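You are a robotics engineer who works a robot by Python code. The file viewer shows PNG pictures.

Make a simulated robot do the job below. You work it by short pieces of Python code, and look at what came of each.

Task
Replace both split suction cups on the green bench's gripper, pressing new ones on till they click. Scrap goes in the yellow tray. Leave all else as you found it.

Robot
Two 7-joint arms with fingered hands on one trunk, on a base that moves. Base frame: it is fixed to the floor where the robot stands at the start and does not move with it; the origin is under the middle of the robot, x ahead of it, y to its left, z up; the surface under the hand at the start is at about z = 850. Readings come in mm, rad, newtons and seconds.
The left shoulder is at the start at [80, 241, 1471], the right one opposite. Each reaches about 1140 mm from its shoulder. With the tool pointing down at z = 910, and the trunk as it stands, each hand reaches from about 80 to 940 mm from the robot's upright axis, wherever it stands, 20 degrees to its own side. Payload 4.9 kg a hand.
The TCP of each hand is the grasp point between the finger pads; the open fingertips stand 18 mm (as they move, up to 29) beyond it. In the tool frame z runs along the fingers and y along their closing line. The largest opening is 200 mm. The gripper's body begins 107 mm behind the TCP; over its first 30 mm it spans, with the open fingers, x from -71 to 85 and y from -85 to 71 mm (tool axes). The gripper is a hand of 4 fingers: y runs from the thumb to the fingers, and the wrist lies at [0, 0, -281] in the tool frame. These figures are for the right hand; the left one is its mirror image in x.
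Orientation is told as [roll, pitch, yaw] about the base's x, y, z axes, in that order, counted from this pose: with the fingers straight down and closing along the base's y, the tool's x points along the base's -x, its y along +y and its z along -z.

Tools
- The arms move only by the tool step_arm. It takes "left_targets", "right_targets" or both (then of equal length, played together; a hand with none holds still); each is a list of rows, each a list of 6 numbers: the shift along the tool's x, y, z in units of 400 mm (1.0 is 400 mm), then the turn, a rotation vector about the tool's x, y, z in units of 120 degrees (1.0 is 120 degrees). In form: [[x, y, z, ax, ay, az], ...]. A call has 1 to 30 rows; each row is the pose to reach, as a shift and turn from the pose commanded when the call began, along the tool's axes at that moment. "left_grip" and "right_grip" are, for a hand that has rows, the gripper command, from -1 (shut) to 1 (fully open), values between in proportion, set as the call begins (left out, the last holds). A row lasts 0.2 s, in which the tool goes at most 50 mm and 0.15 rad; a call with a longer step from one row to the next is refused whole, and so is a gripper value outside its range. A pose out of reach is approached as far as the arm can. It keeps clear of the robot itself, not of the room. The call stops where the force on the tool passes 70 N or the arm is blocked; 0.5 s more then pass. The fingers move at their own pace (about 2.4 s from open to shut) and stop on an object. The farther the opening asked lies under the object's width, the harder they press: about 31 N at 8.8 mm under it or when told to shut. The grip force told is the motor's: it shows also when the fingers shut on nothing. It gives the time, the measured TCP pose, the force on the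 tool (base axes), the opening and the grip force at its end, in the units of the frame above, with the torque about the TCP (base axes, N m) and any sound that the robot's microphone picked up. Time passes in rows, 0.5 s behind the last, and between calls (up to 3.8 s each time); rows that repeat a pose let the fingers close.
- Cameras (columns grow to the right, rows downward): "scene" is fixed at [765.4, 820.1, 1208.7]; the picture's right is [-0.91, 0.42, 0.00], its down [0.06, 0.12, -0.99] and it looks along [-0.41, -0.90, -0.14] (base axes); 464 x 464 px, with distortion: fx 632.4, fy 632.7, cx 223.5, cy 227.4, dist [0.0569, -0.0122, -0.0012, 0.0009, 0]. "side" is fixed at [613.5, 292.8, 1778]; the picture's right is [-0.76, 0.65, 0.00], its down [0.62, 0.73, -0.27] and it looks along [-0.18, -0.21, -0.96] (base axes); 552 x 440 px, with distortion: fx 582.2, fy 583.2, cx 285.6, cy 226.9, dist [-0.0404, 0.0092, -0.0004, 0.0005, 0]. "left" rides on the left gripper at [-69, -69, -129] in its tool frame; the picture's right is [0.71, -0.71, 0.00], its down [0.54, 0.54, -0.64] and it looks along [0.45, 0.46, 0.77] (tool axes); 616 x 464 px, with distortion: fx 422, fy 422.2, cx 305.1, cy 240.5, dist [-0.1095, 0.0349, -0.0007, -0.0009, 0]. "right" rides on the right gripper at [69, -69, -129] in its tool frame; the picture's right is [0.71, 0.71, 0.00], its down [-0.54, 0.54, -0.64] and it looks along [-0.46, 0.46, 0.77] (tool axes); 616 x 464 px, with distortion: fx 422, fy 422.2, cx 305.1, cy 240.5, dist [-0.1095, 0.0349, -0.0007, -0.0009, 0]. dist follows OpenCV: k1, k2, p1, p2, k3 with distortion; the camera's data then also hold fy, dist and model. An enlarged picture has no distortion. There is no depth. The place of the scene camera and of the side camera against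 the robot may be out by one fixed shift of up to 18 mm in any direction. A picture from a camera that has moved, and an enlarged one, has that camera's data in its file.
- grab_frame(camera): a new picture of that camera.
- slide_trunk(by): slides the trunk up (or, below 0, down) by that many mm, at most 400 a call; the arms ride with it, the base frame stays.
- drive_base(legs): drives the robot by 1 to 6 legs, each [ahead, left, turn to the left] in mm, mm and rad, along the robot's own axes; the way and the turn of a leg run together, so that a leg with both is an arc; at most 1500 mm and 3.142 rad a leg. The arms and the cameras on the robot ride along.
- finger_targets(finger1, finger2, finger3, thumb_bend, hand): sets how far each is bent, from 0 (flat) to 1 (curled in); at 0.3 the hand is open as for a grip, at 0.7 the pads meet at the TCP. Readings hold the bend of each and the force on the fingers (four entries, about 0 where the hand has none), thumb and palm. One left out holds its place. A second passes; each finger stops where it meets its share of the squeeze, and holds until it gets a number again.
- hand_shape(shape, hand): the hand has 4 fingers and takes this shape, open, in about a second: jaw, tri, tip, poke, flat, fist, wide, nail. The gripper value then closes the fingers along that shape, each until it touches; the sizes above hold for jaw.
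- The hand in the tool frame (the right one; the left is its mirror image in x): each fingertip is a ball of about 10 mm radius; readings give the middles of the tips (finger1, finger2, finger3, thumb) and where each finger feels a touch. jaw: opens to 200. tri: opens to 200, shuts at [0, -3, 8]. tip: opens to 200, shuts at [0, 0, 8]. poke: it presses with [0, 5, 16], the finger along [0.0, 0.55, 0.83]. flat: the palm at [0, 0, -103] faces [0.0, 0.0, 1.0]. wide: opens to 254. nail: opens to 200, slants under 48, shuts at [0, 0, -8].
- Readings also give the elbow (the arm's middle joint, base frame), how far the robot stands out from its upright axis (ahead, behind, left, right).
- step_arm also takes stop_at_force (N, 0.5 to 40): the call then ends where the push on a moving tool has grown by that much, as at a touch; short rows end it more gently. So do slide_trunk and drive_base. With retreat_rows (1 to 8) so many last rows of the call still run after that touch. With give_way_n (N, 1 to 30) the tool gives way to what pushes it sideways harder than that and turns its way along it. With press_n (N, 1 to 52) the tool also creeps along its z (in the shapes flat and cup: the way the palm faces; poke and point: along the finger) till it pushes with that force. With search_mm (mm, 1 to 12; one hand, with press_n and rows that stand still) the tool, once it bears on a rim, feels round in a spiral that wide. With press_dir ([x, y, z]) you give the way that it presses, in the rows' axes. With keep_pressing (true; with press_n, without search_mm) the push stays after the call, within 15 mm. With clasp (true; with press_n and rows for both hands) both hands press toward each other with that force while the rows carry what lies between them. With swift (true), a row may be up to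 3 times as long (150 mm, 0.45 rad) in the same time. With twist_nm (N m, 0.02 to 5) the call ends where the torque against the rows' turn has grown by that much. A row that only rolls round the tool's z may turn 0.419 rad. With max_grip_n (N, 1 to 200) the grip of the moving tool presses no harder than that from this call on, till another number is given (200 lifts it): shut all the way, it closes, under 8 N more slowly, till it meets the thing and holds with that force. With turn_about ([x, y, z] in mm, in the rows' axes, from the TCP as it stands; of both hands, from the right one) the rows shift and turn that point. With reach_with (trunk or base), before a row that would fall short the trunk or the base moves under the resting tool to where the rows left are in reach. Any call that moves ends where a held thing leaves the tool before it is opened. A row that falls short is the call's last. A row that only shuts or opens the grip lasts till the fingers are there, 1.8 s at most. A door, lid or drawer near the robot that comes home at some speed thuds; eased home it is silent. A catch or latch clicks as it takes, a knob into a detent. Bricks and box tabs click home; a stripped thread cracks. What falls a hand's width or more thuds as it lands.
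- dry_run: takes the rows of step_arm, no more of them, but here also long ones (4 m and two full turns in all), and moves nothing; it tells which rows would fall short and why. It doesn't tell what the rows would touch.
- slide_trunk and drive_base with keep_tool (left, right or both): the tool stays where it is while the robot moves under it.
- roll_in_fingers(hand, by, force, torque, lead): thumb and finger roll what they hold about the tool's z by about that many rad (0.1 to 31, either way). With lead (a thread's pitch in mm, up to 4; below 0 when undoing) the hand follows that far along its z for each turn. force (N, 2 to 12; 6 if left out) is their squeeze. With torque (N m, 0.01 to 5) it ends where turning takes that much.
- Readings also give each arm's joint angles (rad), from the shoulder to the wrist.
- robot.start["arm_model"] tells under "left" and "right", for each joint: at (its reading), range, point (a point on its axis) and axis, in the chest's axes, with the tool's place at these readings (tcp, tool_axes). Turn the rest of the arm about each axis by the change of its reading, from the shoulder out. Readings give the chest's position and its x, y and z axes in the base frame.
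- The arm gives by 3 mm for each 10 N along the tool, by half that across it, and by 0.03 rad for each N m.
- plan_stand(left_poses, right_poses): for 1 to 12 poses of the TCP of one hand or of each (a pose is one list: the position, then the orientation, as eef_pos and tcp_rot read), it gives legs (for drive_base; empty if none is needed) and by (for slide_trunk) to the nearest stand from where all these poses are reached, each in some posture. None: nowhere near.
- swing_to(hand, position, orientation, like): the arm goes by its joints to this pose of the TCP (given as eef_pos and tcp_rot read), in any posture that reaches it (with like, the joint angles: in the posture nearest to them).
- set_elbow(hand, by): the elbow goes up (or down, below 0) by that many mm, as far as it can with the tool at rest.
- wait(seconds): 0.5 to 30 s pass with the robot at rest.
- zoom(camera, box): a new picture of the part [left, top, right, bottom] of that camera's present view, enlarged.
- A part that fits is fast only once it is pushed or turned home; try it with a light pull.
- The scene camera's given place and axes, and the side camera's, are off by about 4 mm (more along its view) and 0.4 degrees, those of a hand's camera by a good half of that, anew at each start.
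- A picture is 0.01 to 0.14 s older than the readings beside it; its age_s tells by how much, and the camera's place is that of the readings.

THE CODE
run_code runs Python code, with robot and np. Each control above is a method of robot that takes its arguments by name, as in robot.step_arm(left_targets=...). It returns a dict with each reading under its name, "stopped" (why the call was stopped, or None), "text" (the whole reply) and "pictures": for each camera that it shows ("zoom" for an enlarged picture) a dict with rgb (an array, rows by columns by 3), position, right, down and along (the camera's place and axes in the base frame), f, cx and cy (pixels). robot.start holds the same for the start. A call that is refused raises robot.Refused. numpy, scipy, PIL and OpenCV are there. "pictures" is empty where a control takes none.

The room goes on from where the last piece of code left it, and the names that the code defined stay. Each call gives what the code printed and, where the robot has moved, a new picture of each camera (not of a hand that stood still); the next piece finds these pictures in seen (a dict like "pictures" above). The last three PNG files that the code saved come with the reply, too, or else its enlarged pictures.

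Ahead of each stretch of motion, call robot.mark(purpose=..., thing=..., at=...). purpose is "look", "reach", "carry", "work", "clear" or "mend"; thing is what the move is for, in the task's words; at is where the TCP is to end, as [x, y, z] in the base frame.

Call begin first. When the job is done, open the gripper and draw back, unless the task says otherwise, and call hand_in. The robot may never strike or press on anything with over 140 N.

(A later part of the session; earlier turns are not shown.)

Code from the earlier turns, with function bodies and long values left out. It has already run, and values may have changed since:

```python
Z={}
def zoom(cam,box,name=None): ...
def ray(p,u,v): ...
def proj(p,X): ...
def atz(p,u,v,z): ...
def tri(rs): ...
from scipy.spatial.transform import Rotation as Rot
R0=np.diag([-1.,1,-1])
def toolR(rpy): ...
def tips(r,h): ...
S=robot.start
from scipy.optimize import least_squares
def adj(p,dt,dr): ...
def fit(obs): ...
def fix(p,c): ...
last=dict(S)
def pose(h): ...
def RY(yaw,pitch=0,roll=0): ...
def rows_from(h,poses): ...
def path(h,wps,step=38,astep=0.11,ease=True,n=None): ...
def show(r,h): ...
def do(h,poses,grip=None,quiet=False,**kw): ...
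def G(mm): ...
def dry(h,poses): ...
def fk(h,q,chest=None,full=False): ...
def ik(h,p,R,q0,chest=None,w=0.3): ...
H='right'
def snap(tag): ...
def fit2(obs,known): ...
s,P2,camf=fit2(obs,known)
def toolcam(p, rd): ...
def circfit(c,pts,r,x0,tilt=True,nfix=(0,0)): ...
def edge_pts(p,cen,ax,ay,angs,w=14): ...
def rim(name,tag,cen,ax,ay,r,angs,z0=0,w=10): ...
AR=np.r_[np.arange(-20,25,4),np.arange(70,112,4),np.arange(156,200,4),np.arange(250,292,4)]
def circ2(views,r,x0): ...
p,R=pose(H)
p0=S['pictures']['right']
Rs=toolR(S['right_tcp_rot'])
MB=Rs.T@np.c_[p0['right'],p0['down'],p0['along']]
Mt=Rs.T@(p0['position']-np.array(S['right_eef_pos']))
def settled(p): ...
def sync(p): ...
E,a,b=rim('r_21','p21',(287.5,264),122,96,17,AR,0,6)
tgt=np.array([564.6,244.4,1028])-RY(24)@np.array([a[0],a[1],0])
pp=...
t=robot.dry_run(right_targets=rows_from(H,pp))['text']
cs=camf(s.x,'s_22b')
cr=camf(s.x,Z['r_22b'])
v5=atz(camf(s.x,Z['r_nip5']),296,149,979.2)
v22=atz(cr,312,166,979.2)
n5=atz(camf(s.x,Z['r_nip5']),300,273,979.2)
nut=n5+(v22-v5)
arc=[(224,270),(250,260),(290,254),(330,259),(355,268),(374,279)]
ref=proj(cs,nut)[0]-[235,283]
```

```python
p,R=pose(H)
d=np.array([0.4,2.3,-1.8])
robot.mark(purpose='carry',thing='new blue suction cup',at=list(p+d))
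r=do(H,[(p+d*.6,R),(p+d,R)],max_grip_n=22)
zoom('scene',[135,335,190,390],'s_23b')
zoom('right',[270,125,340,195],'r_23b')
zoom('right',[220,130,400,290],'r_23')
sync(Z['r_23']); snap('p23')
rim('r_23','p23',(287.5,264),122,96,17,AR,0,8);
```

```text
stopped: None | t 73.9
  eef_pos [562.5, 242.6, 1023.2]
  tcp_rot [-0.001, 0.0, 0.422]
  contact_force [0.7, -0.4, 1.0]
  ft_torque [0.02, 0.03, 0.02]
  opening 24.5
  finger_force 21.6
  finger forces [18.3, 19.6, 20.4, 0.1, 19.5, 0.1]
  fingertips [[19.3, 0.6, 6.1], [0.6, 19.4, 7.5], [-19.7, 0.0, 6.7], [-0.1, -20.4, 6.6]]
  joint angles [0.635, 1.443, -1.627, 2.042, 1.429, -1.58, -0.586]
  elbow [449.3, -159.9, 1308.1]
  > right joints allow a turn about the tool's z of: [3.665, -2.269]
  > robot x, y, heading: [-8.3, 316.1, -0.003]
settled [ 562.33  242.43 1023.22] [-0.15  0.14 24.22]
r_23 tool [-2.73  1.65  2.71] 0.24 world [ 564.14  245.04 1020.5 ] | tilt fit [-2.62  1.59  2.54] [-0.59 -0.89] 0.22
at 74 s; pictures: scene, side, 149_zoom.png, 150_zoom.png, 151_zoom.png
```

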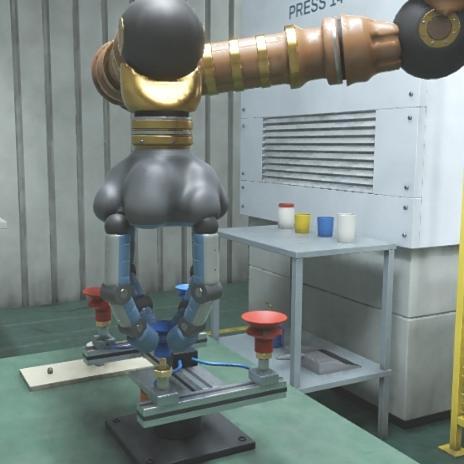

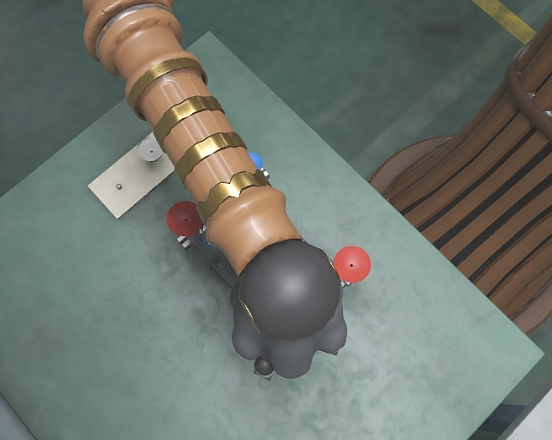

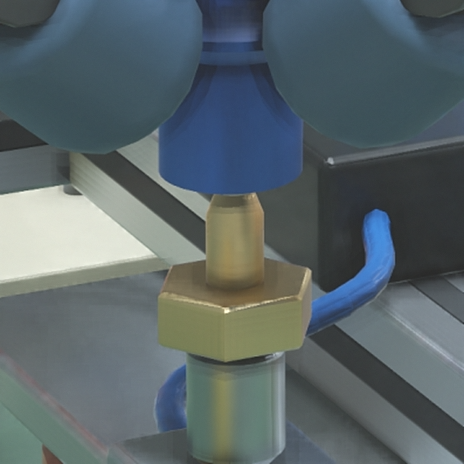

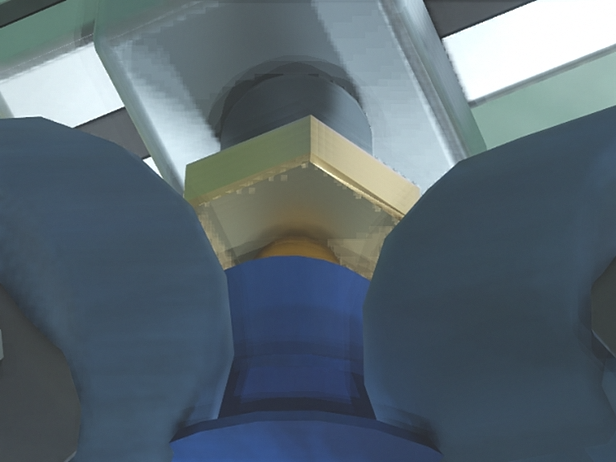

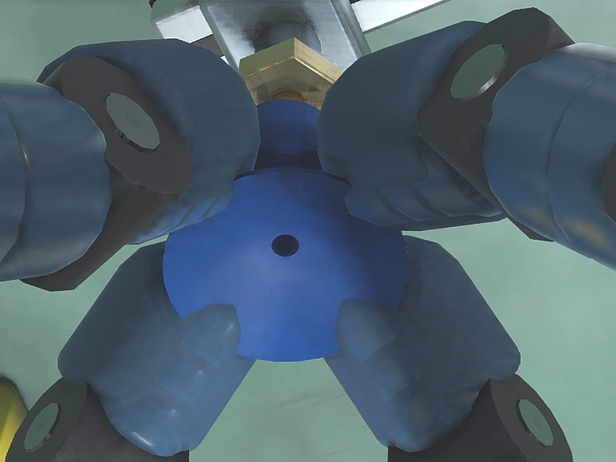

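```python
p,R=pose(H)
robot.mark(purpose='work',thing='new blue suction cup onto its fitting',at=list(p+[-0.4,0.6,-14]))
r=do(H,[(p+[-0.4,0.6,-z],R) for z in [2,4,6.5,9,11.5,14,16,18,20,22,24,26]],stop_at_force=30)
zoom('scene',[125,325,205,405],'s_24')
zoom('right',[220,130,400,290],'r_24')
```

```text
stopped: stopped in row 12 (right hand): the force on the tool changed by as much as was asked; the commanded pose now lies on the row's line, as far along as the tool got | t 77.1
  eef_pos [562.7, 242.6, 1011.2]
  tcp_rot [0.003, 0.0, 0.423]
  contact_force [0.0, 1.5, 3.7]
  ft_torque [0.14, 0.0, -0.08]
  opening 24.7
  finger_force 21.9
  finger forces [20.2, 21.4, 21.8, 0.1, 21.9, 0.1]
  fingertips [[19.3, 0.6, 6.1], [-0.6, 17.7, 6.5], [-19.7, 0.0, 6.7], [-0.1, -20.4, 6.6]]
  joint angles [0.639, 1.421, -1.641, 2.037, 1.403, -1.571, -0.592]
  elbow [450.9, -158.6, 1298.0]
  > right joints allow a turn about the tool's z of: [3.665, -2.443]
  > robot x, y, heading: [-8.3, 316.1, -0.003]
  > heard: snap
  > stopped in row 12 (right hand): the force on the tool changed by as much as was asked; the commanded pose now lies on the row's line, as far along as the tool got
at 77 s; pictures: scene, right, side, 154_zoom.png, 155_zoom.png
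```

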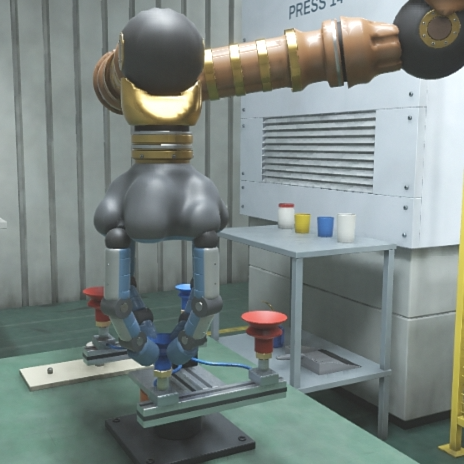

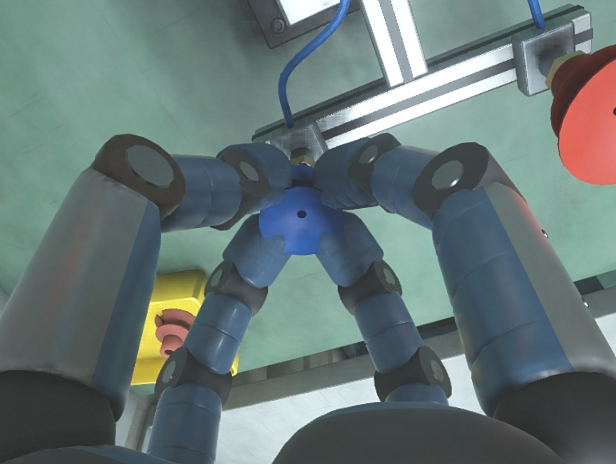

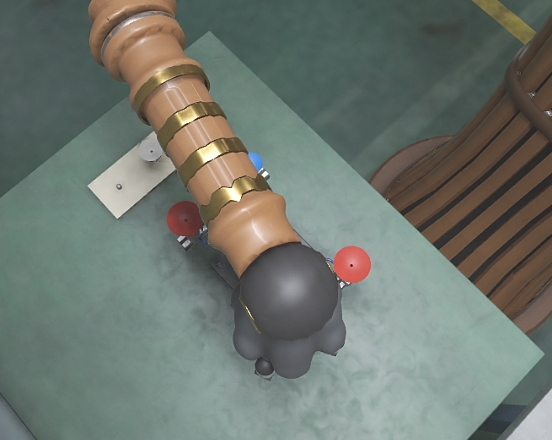

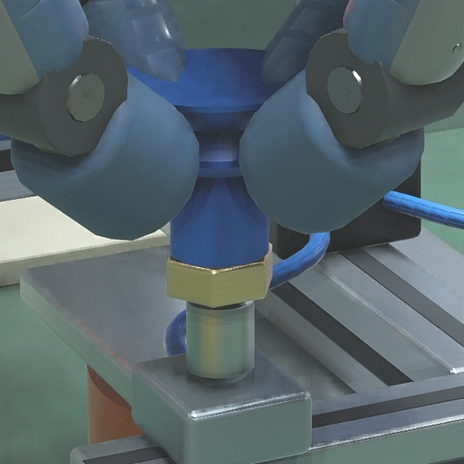

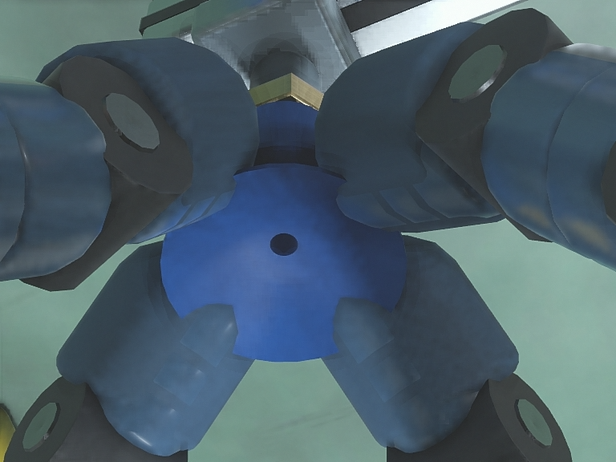

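```python
p,R=pose(H)
robot.mark(purpose='work',thing='new blue suction cup, light pull check',at=list(p+[0,0,2.5]))
r=do(H,[(p+[0,0,z],R) for z in [1.3,2.5,2.5]])
zoom('scene',[125,325,205,405],'s_25')
```

```text
stopped: None | t 77.8
  eef_pos [562.6, 242.7, 1011.4]
  tcp_rot [0.003, 0.0, 0.423]
  contact_force [2.2, 1.0, -0.9]
  ft_torque [0.21, 0.02, -0.05]
  opening 24.6
  finger_force 22.1
  finger forces [18.9, 20.4, 21.6, 0.0, 21.7, 0.0]
  fingertips [[19.3, 0.6, 6.1], [-0.6, 17.7, 6.5], [-19.7, 0.0, 6.7], [-0.1, -20.4, 6.6]]
  joint angles [0.639, 1.421, -1.641, 2.04, 1.403, -1.571, -0.59]
  elbow [447.5, -160.1, 1295.1]
  > right joints allow a turn about the tool's z of: [3.665, -2.443]
  > robot x, y, heading: [-8.3, 316.1, -0.003]
at 78 s; pictures: scene, side, 158_zoom.png
```

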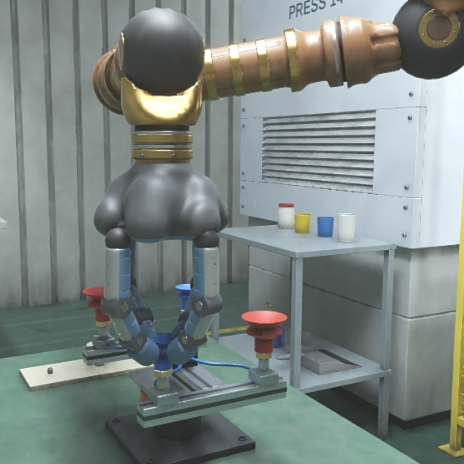

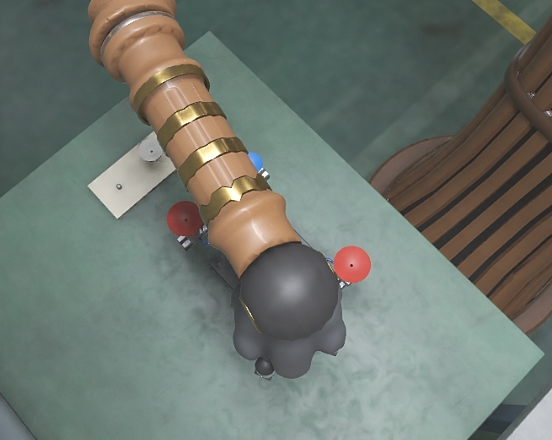

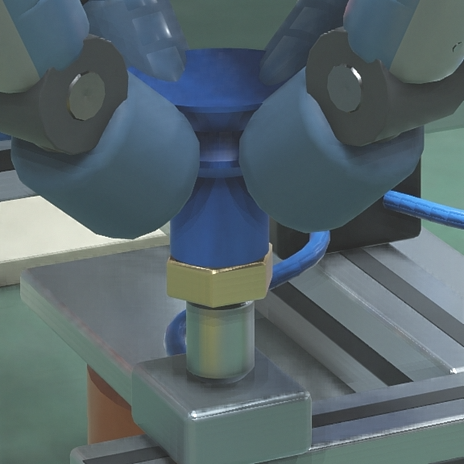

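```python
p,R=pose(H)
r=do(H,[(p+[0,0,z],R) for z in [1.0,1.8,1.8]])
zoom('scene',[125,325,205,405],'s_26')
```

```text
stopped: None | t 78.5
  eef_pos [562.8, 242.6, 1011.6]
  tcp_rot [0.004, 0.0, 0.425]
  contact_force [0.5, 2.4, -5.8]
  ft_torque [0.21, -0.01, -0.03]
  opening 24.6
  finger_force 21.9
  finger forces [18.5, 20.1, 20.3, 0.0, 20.4, 0.1]
  fingertips [[19.3, 0.6, 6.1], [-0.6, 17.7, 6.5], [-19.7, 0.0, 6.7], [-0.1, -20.4, 6.6]]
  joint angles [0.641, 1.421, -1.641, 2.039, 1.405, -1.571, -0.592]
  elbow [447.8, -162.1, 1295.6]
  > right joints allow a turn about the tool's z of: [3.665, -2.443]
  > robot x, y, heading: [-8.3, 316.1, -0.003]
at 79 s; pictures: scene, side, 161_zoom.png
```

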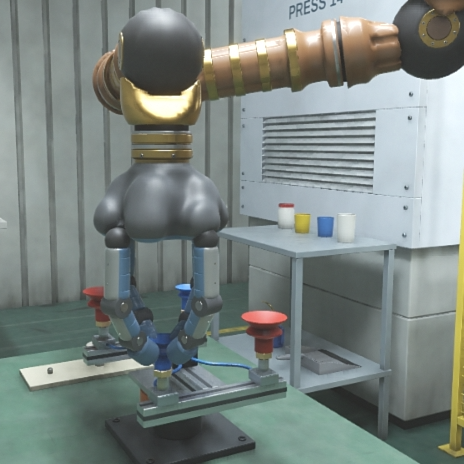

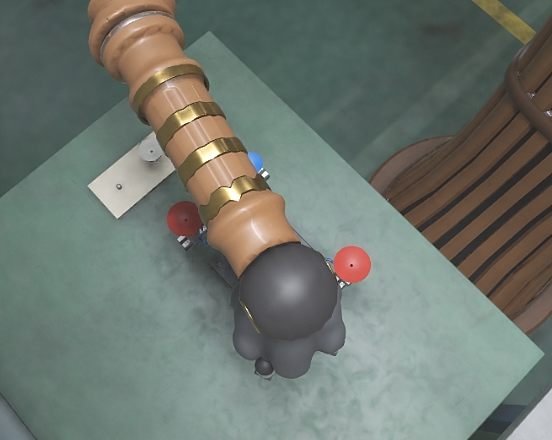

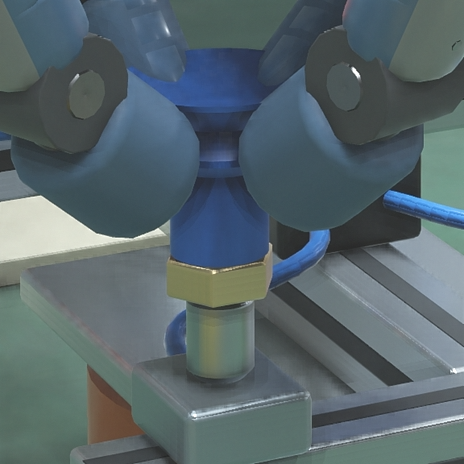

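```python
p,R=pose(H)
robot.mark(purpose='clear',thing='new blue suction cup',at=[590,290,1160])
r=do(H,[(p+[0,0,-1.5],R)]*6,grip=G(66))
if r['right_opening']>52:
    p,R=pose(H)
    r=do(H,path(H,[(p+[0,0,55],R),([590,290,1160],RY(12))],step=32),grip=G(120))
    zoom('scene',[125,325,205,405],'s_27')
    zoom('scene',[60,270,310,430],'s_28')
```

```text
stopped: None | t 79.9
  eef_pos [562.5, 241.6, 1009.5]
  tcp_rot [-0.002, 0.002, 0.422]
  contact_force [-1.1, -0.2, 0.8]
  ft_torque [0.01, -0.04, 0.01]
  opening 65.1
  finger_force 0.0
  finger forces [0.0, 0.0, 0.1, 0.0, 0.1, 0.0]
  fingertips [[41.7, -0.1, 8.1], [-0.2, 41.8, 7.8], [-42.0, 0.3, 7.7], [-0.2, -43.0, 7.8]]
  joint angles [0.637, 1.422, -1.641, 2.039, 1.403, -1.576, -0.592]
  elbow [448.6, -159.7, 1300.1]
  > right joints allow a turn about the tool's z of: [3.665, -2.443]
  > robot x, y, heading: [-8.3, 316.0, -0.003]
stopped: None | t 81.8
  eef_pos [589.6, 292.2, 1161.5]
  tcp_rot [0.006, 0.0, 0.207]
  contact_force [-0.8, -0.5, 0.2]
  ft_torque [0.0, -0.03, 0.01]
  opening 118.7
  finger_force 0.1
  finger forces [0.1, 0.0, 0.0, 0.0, 0.1, 0.0]
  fingertips [[69.6, -0.3, 7.8], [0.6, 69.2, 7.5], [-69.2, -0.2, 7.5], [0.3, -69.2, 8.5]]
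  joint angles [0.503, 1.599, -1.412, 1.913, 1.649, -1.705, -0.363]
  elbow [482.1, -108.6, 1382.5]
  > right joints allow a turn about the tool's z of: [3.316, -2.618]
  > robot x, y, heading: [-8.3, 316.0, -0.003]
at 82 s; pictures: scene, right, side, 165_zoom.png, 166_zoom.png
```

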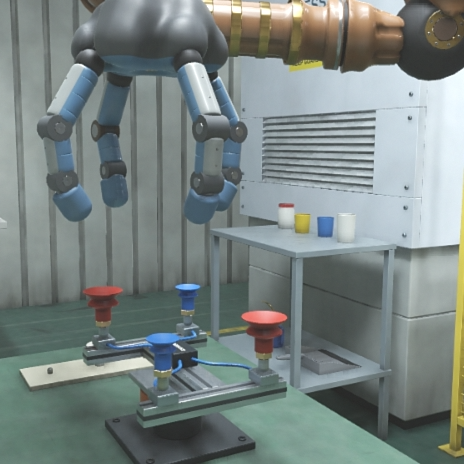

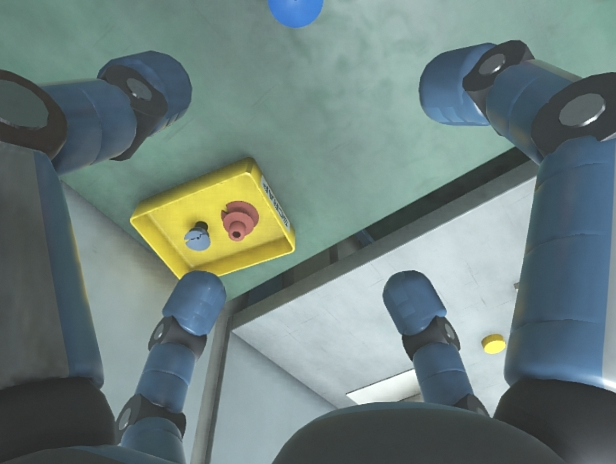

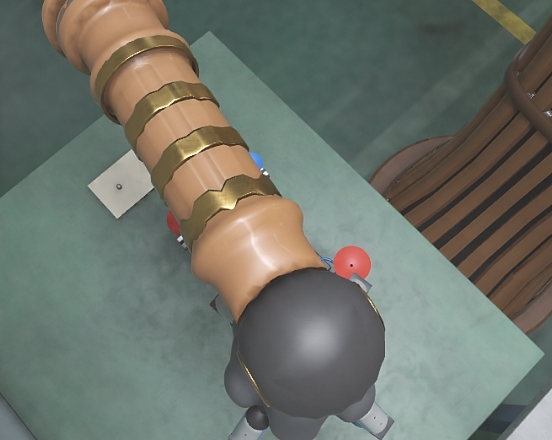

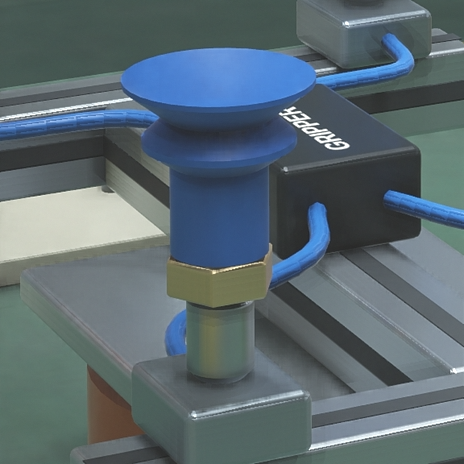

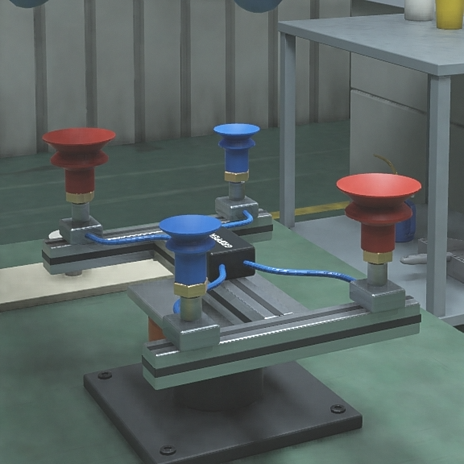

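Request:
hand_in()

```text
Handed in.
```

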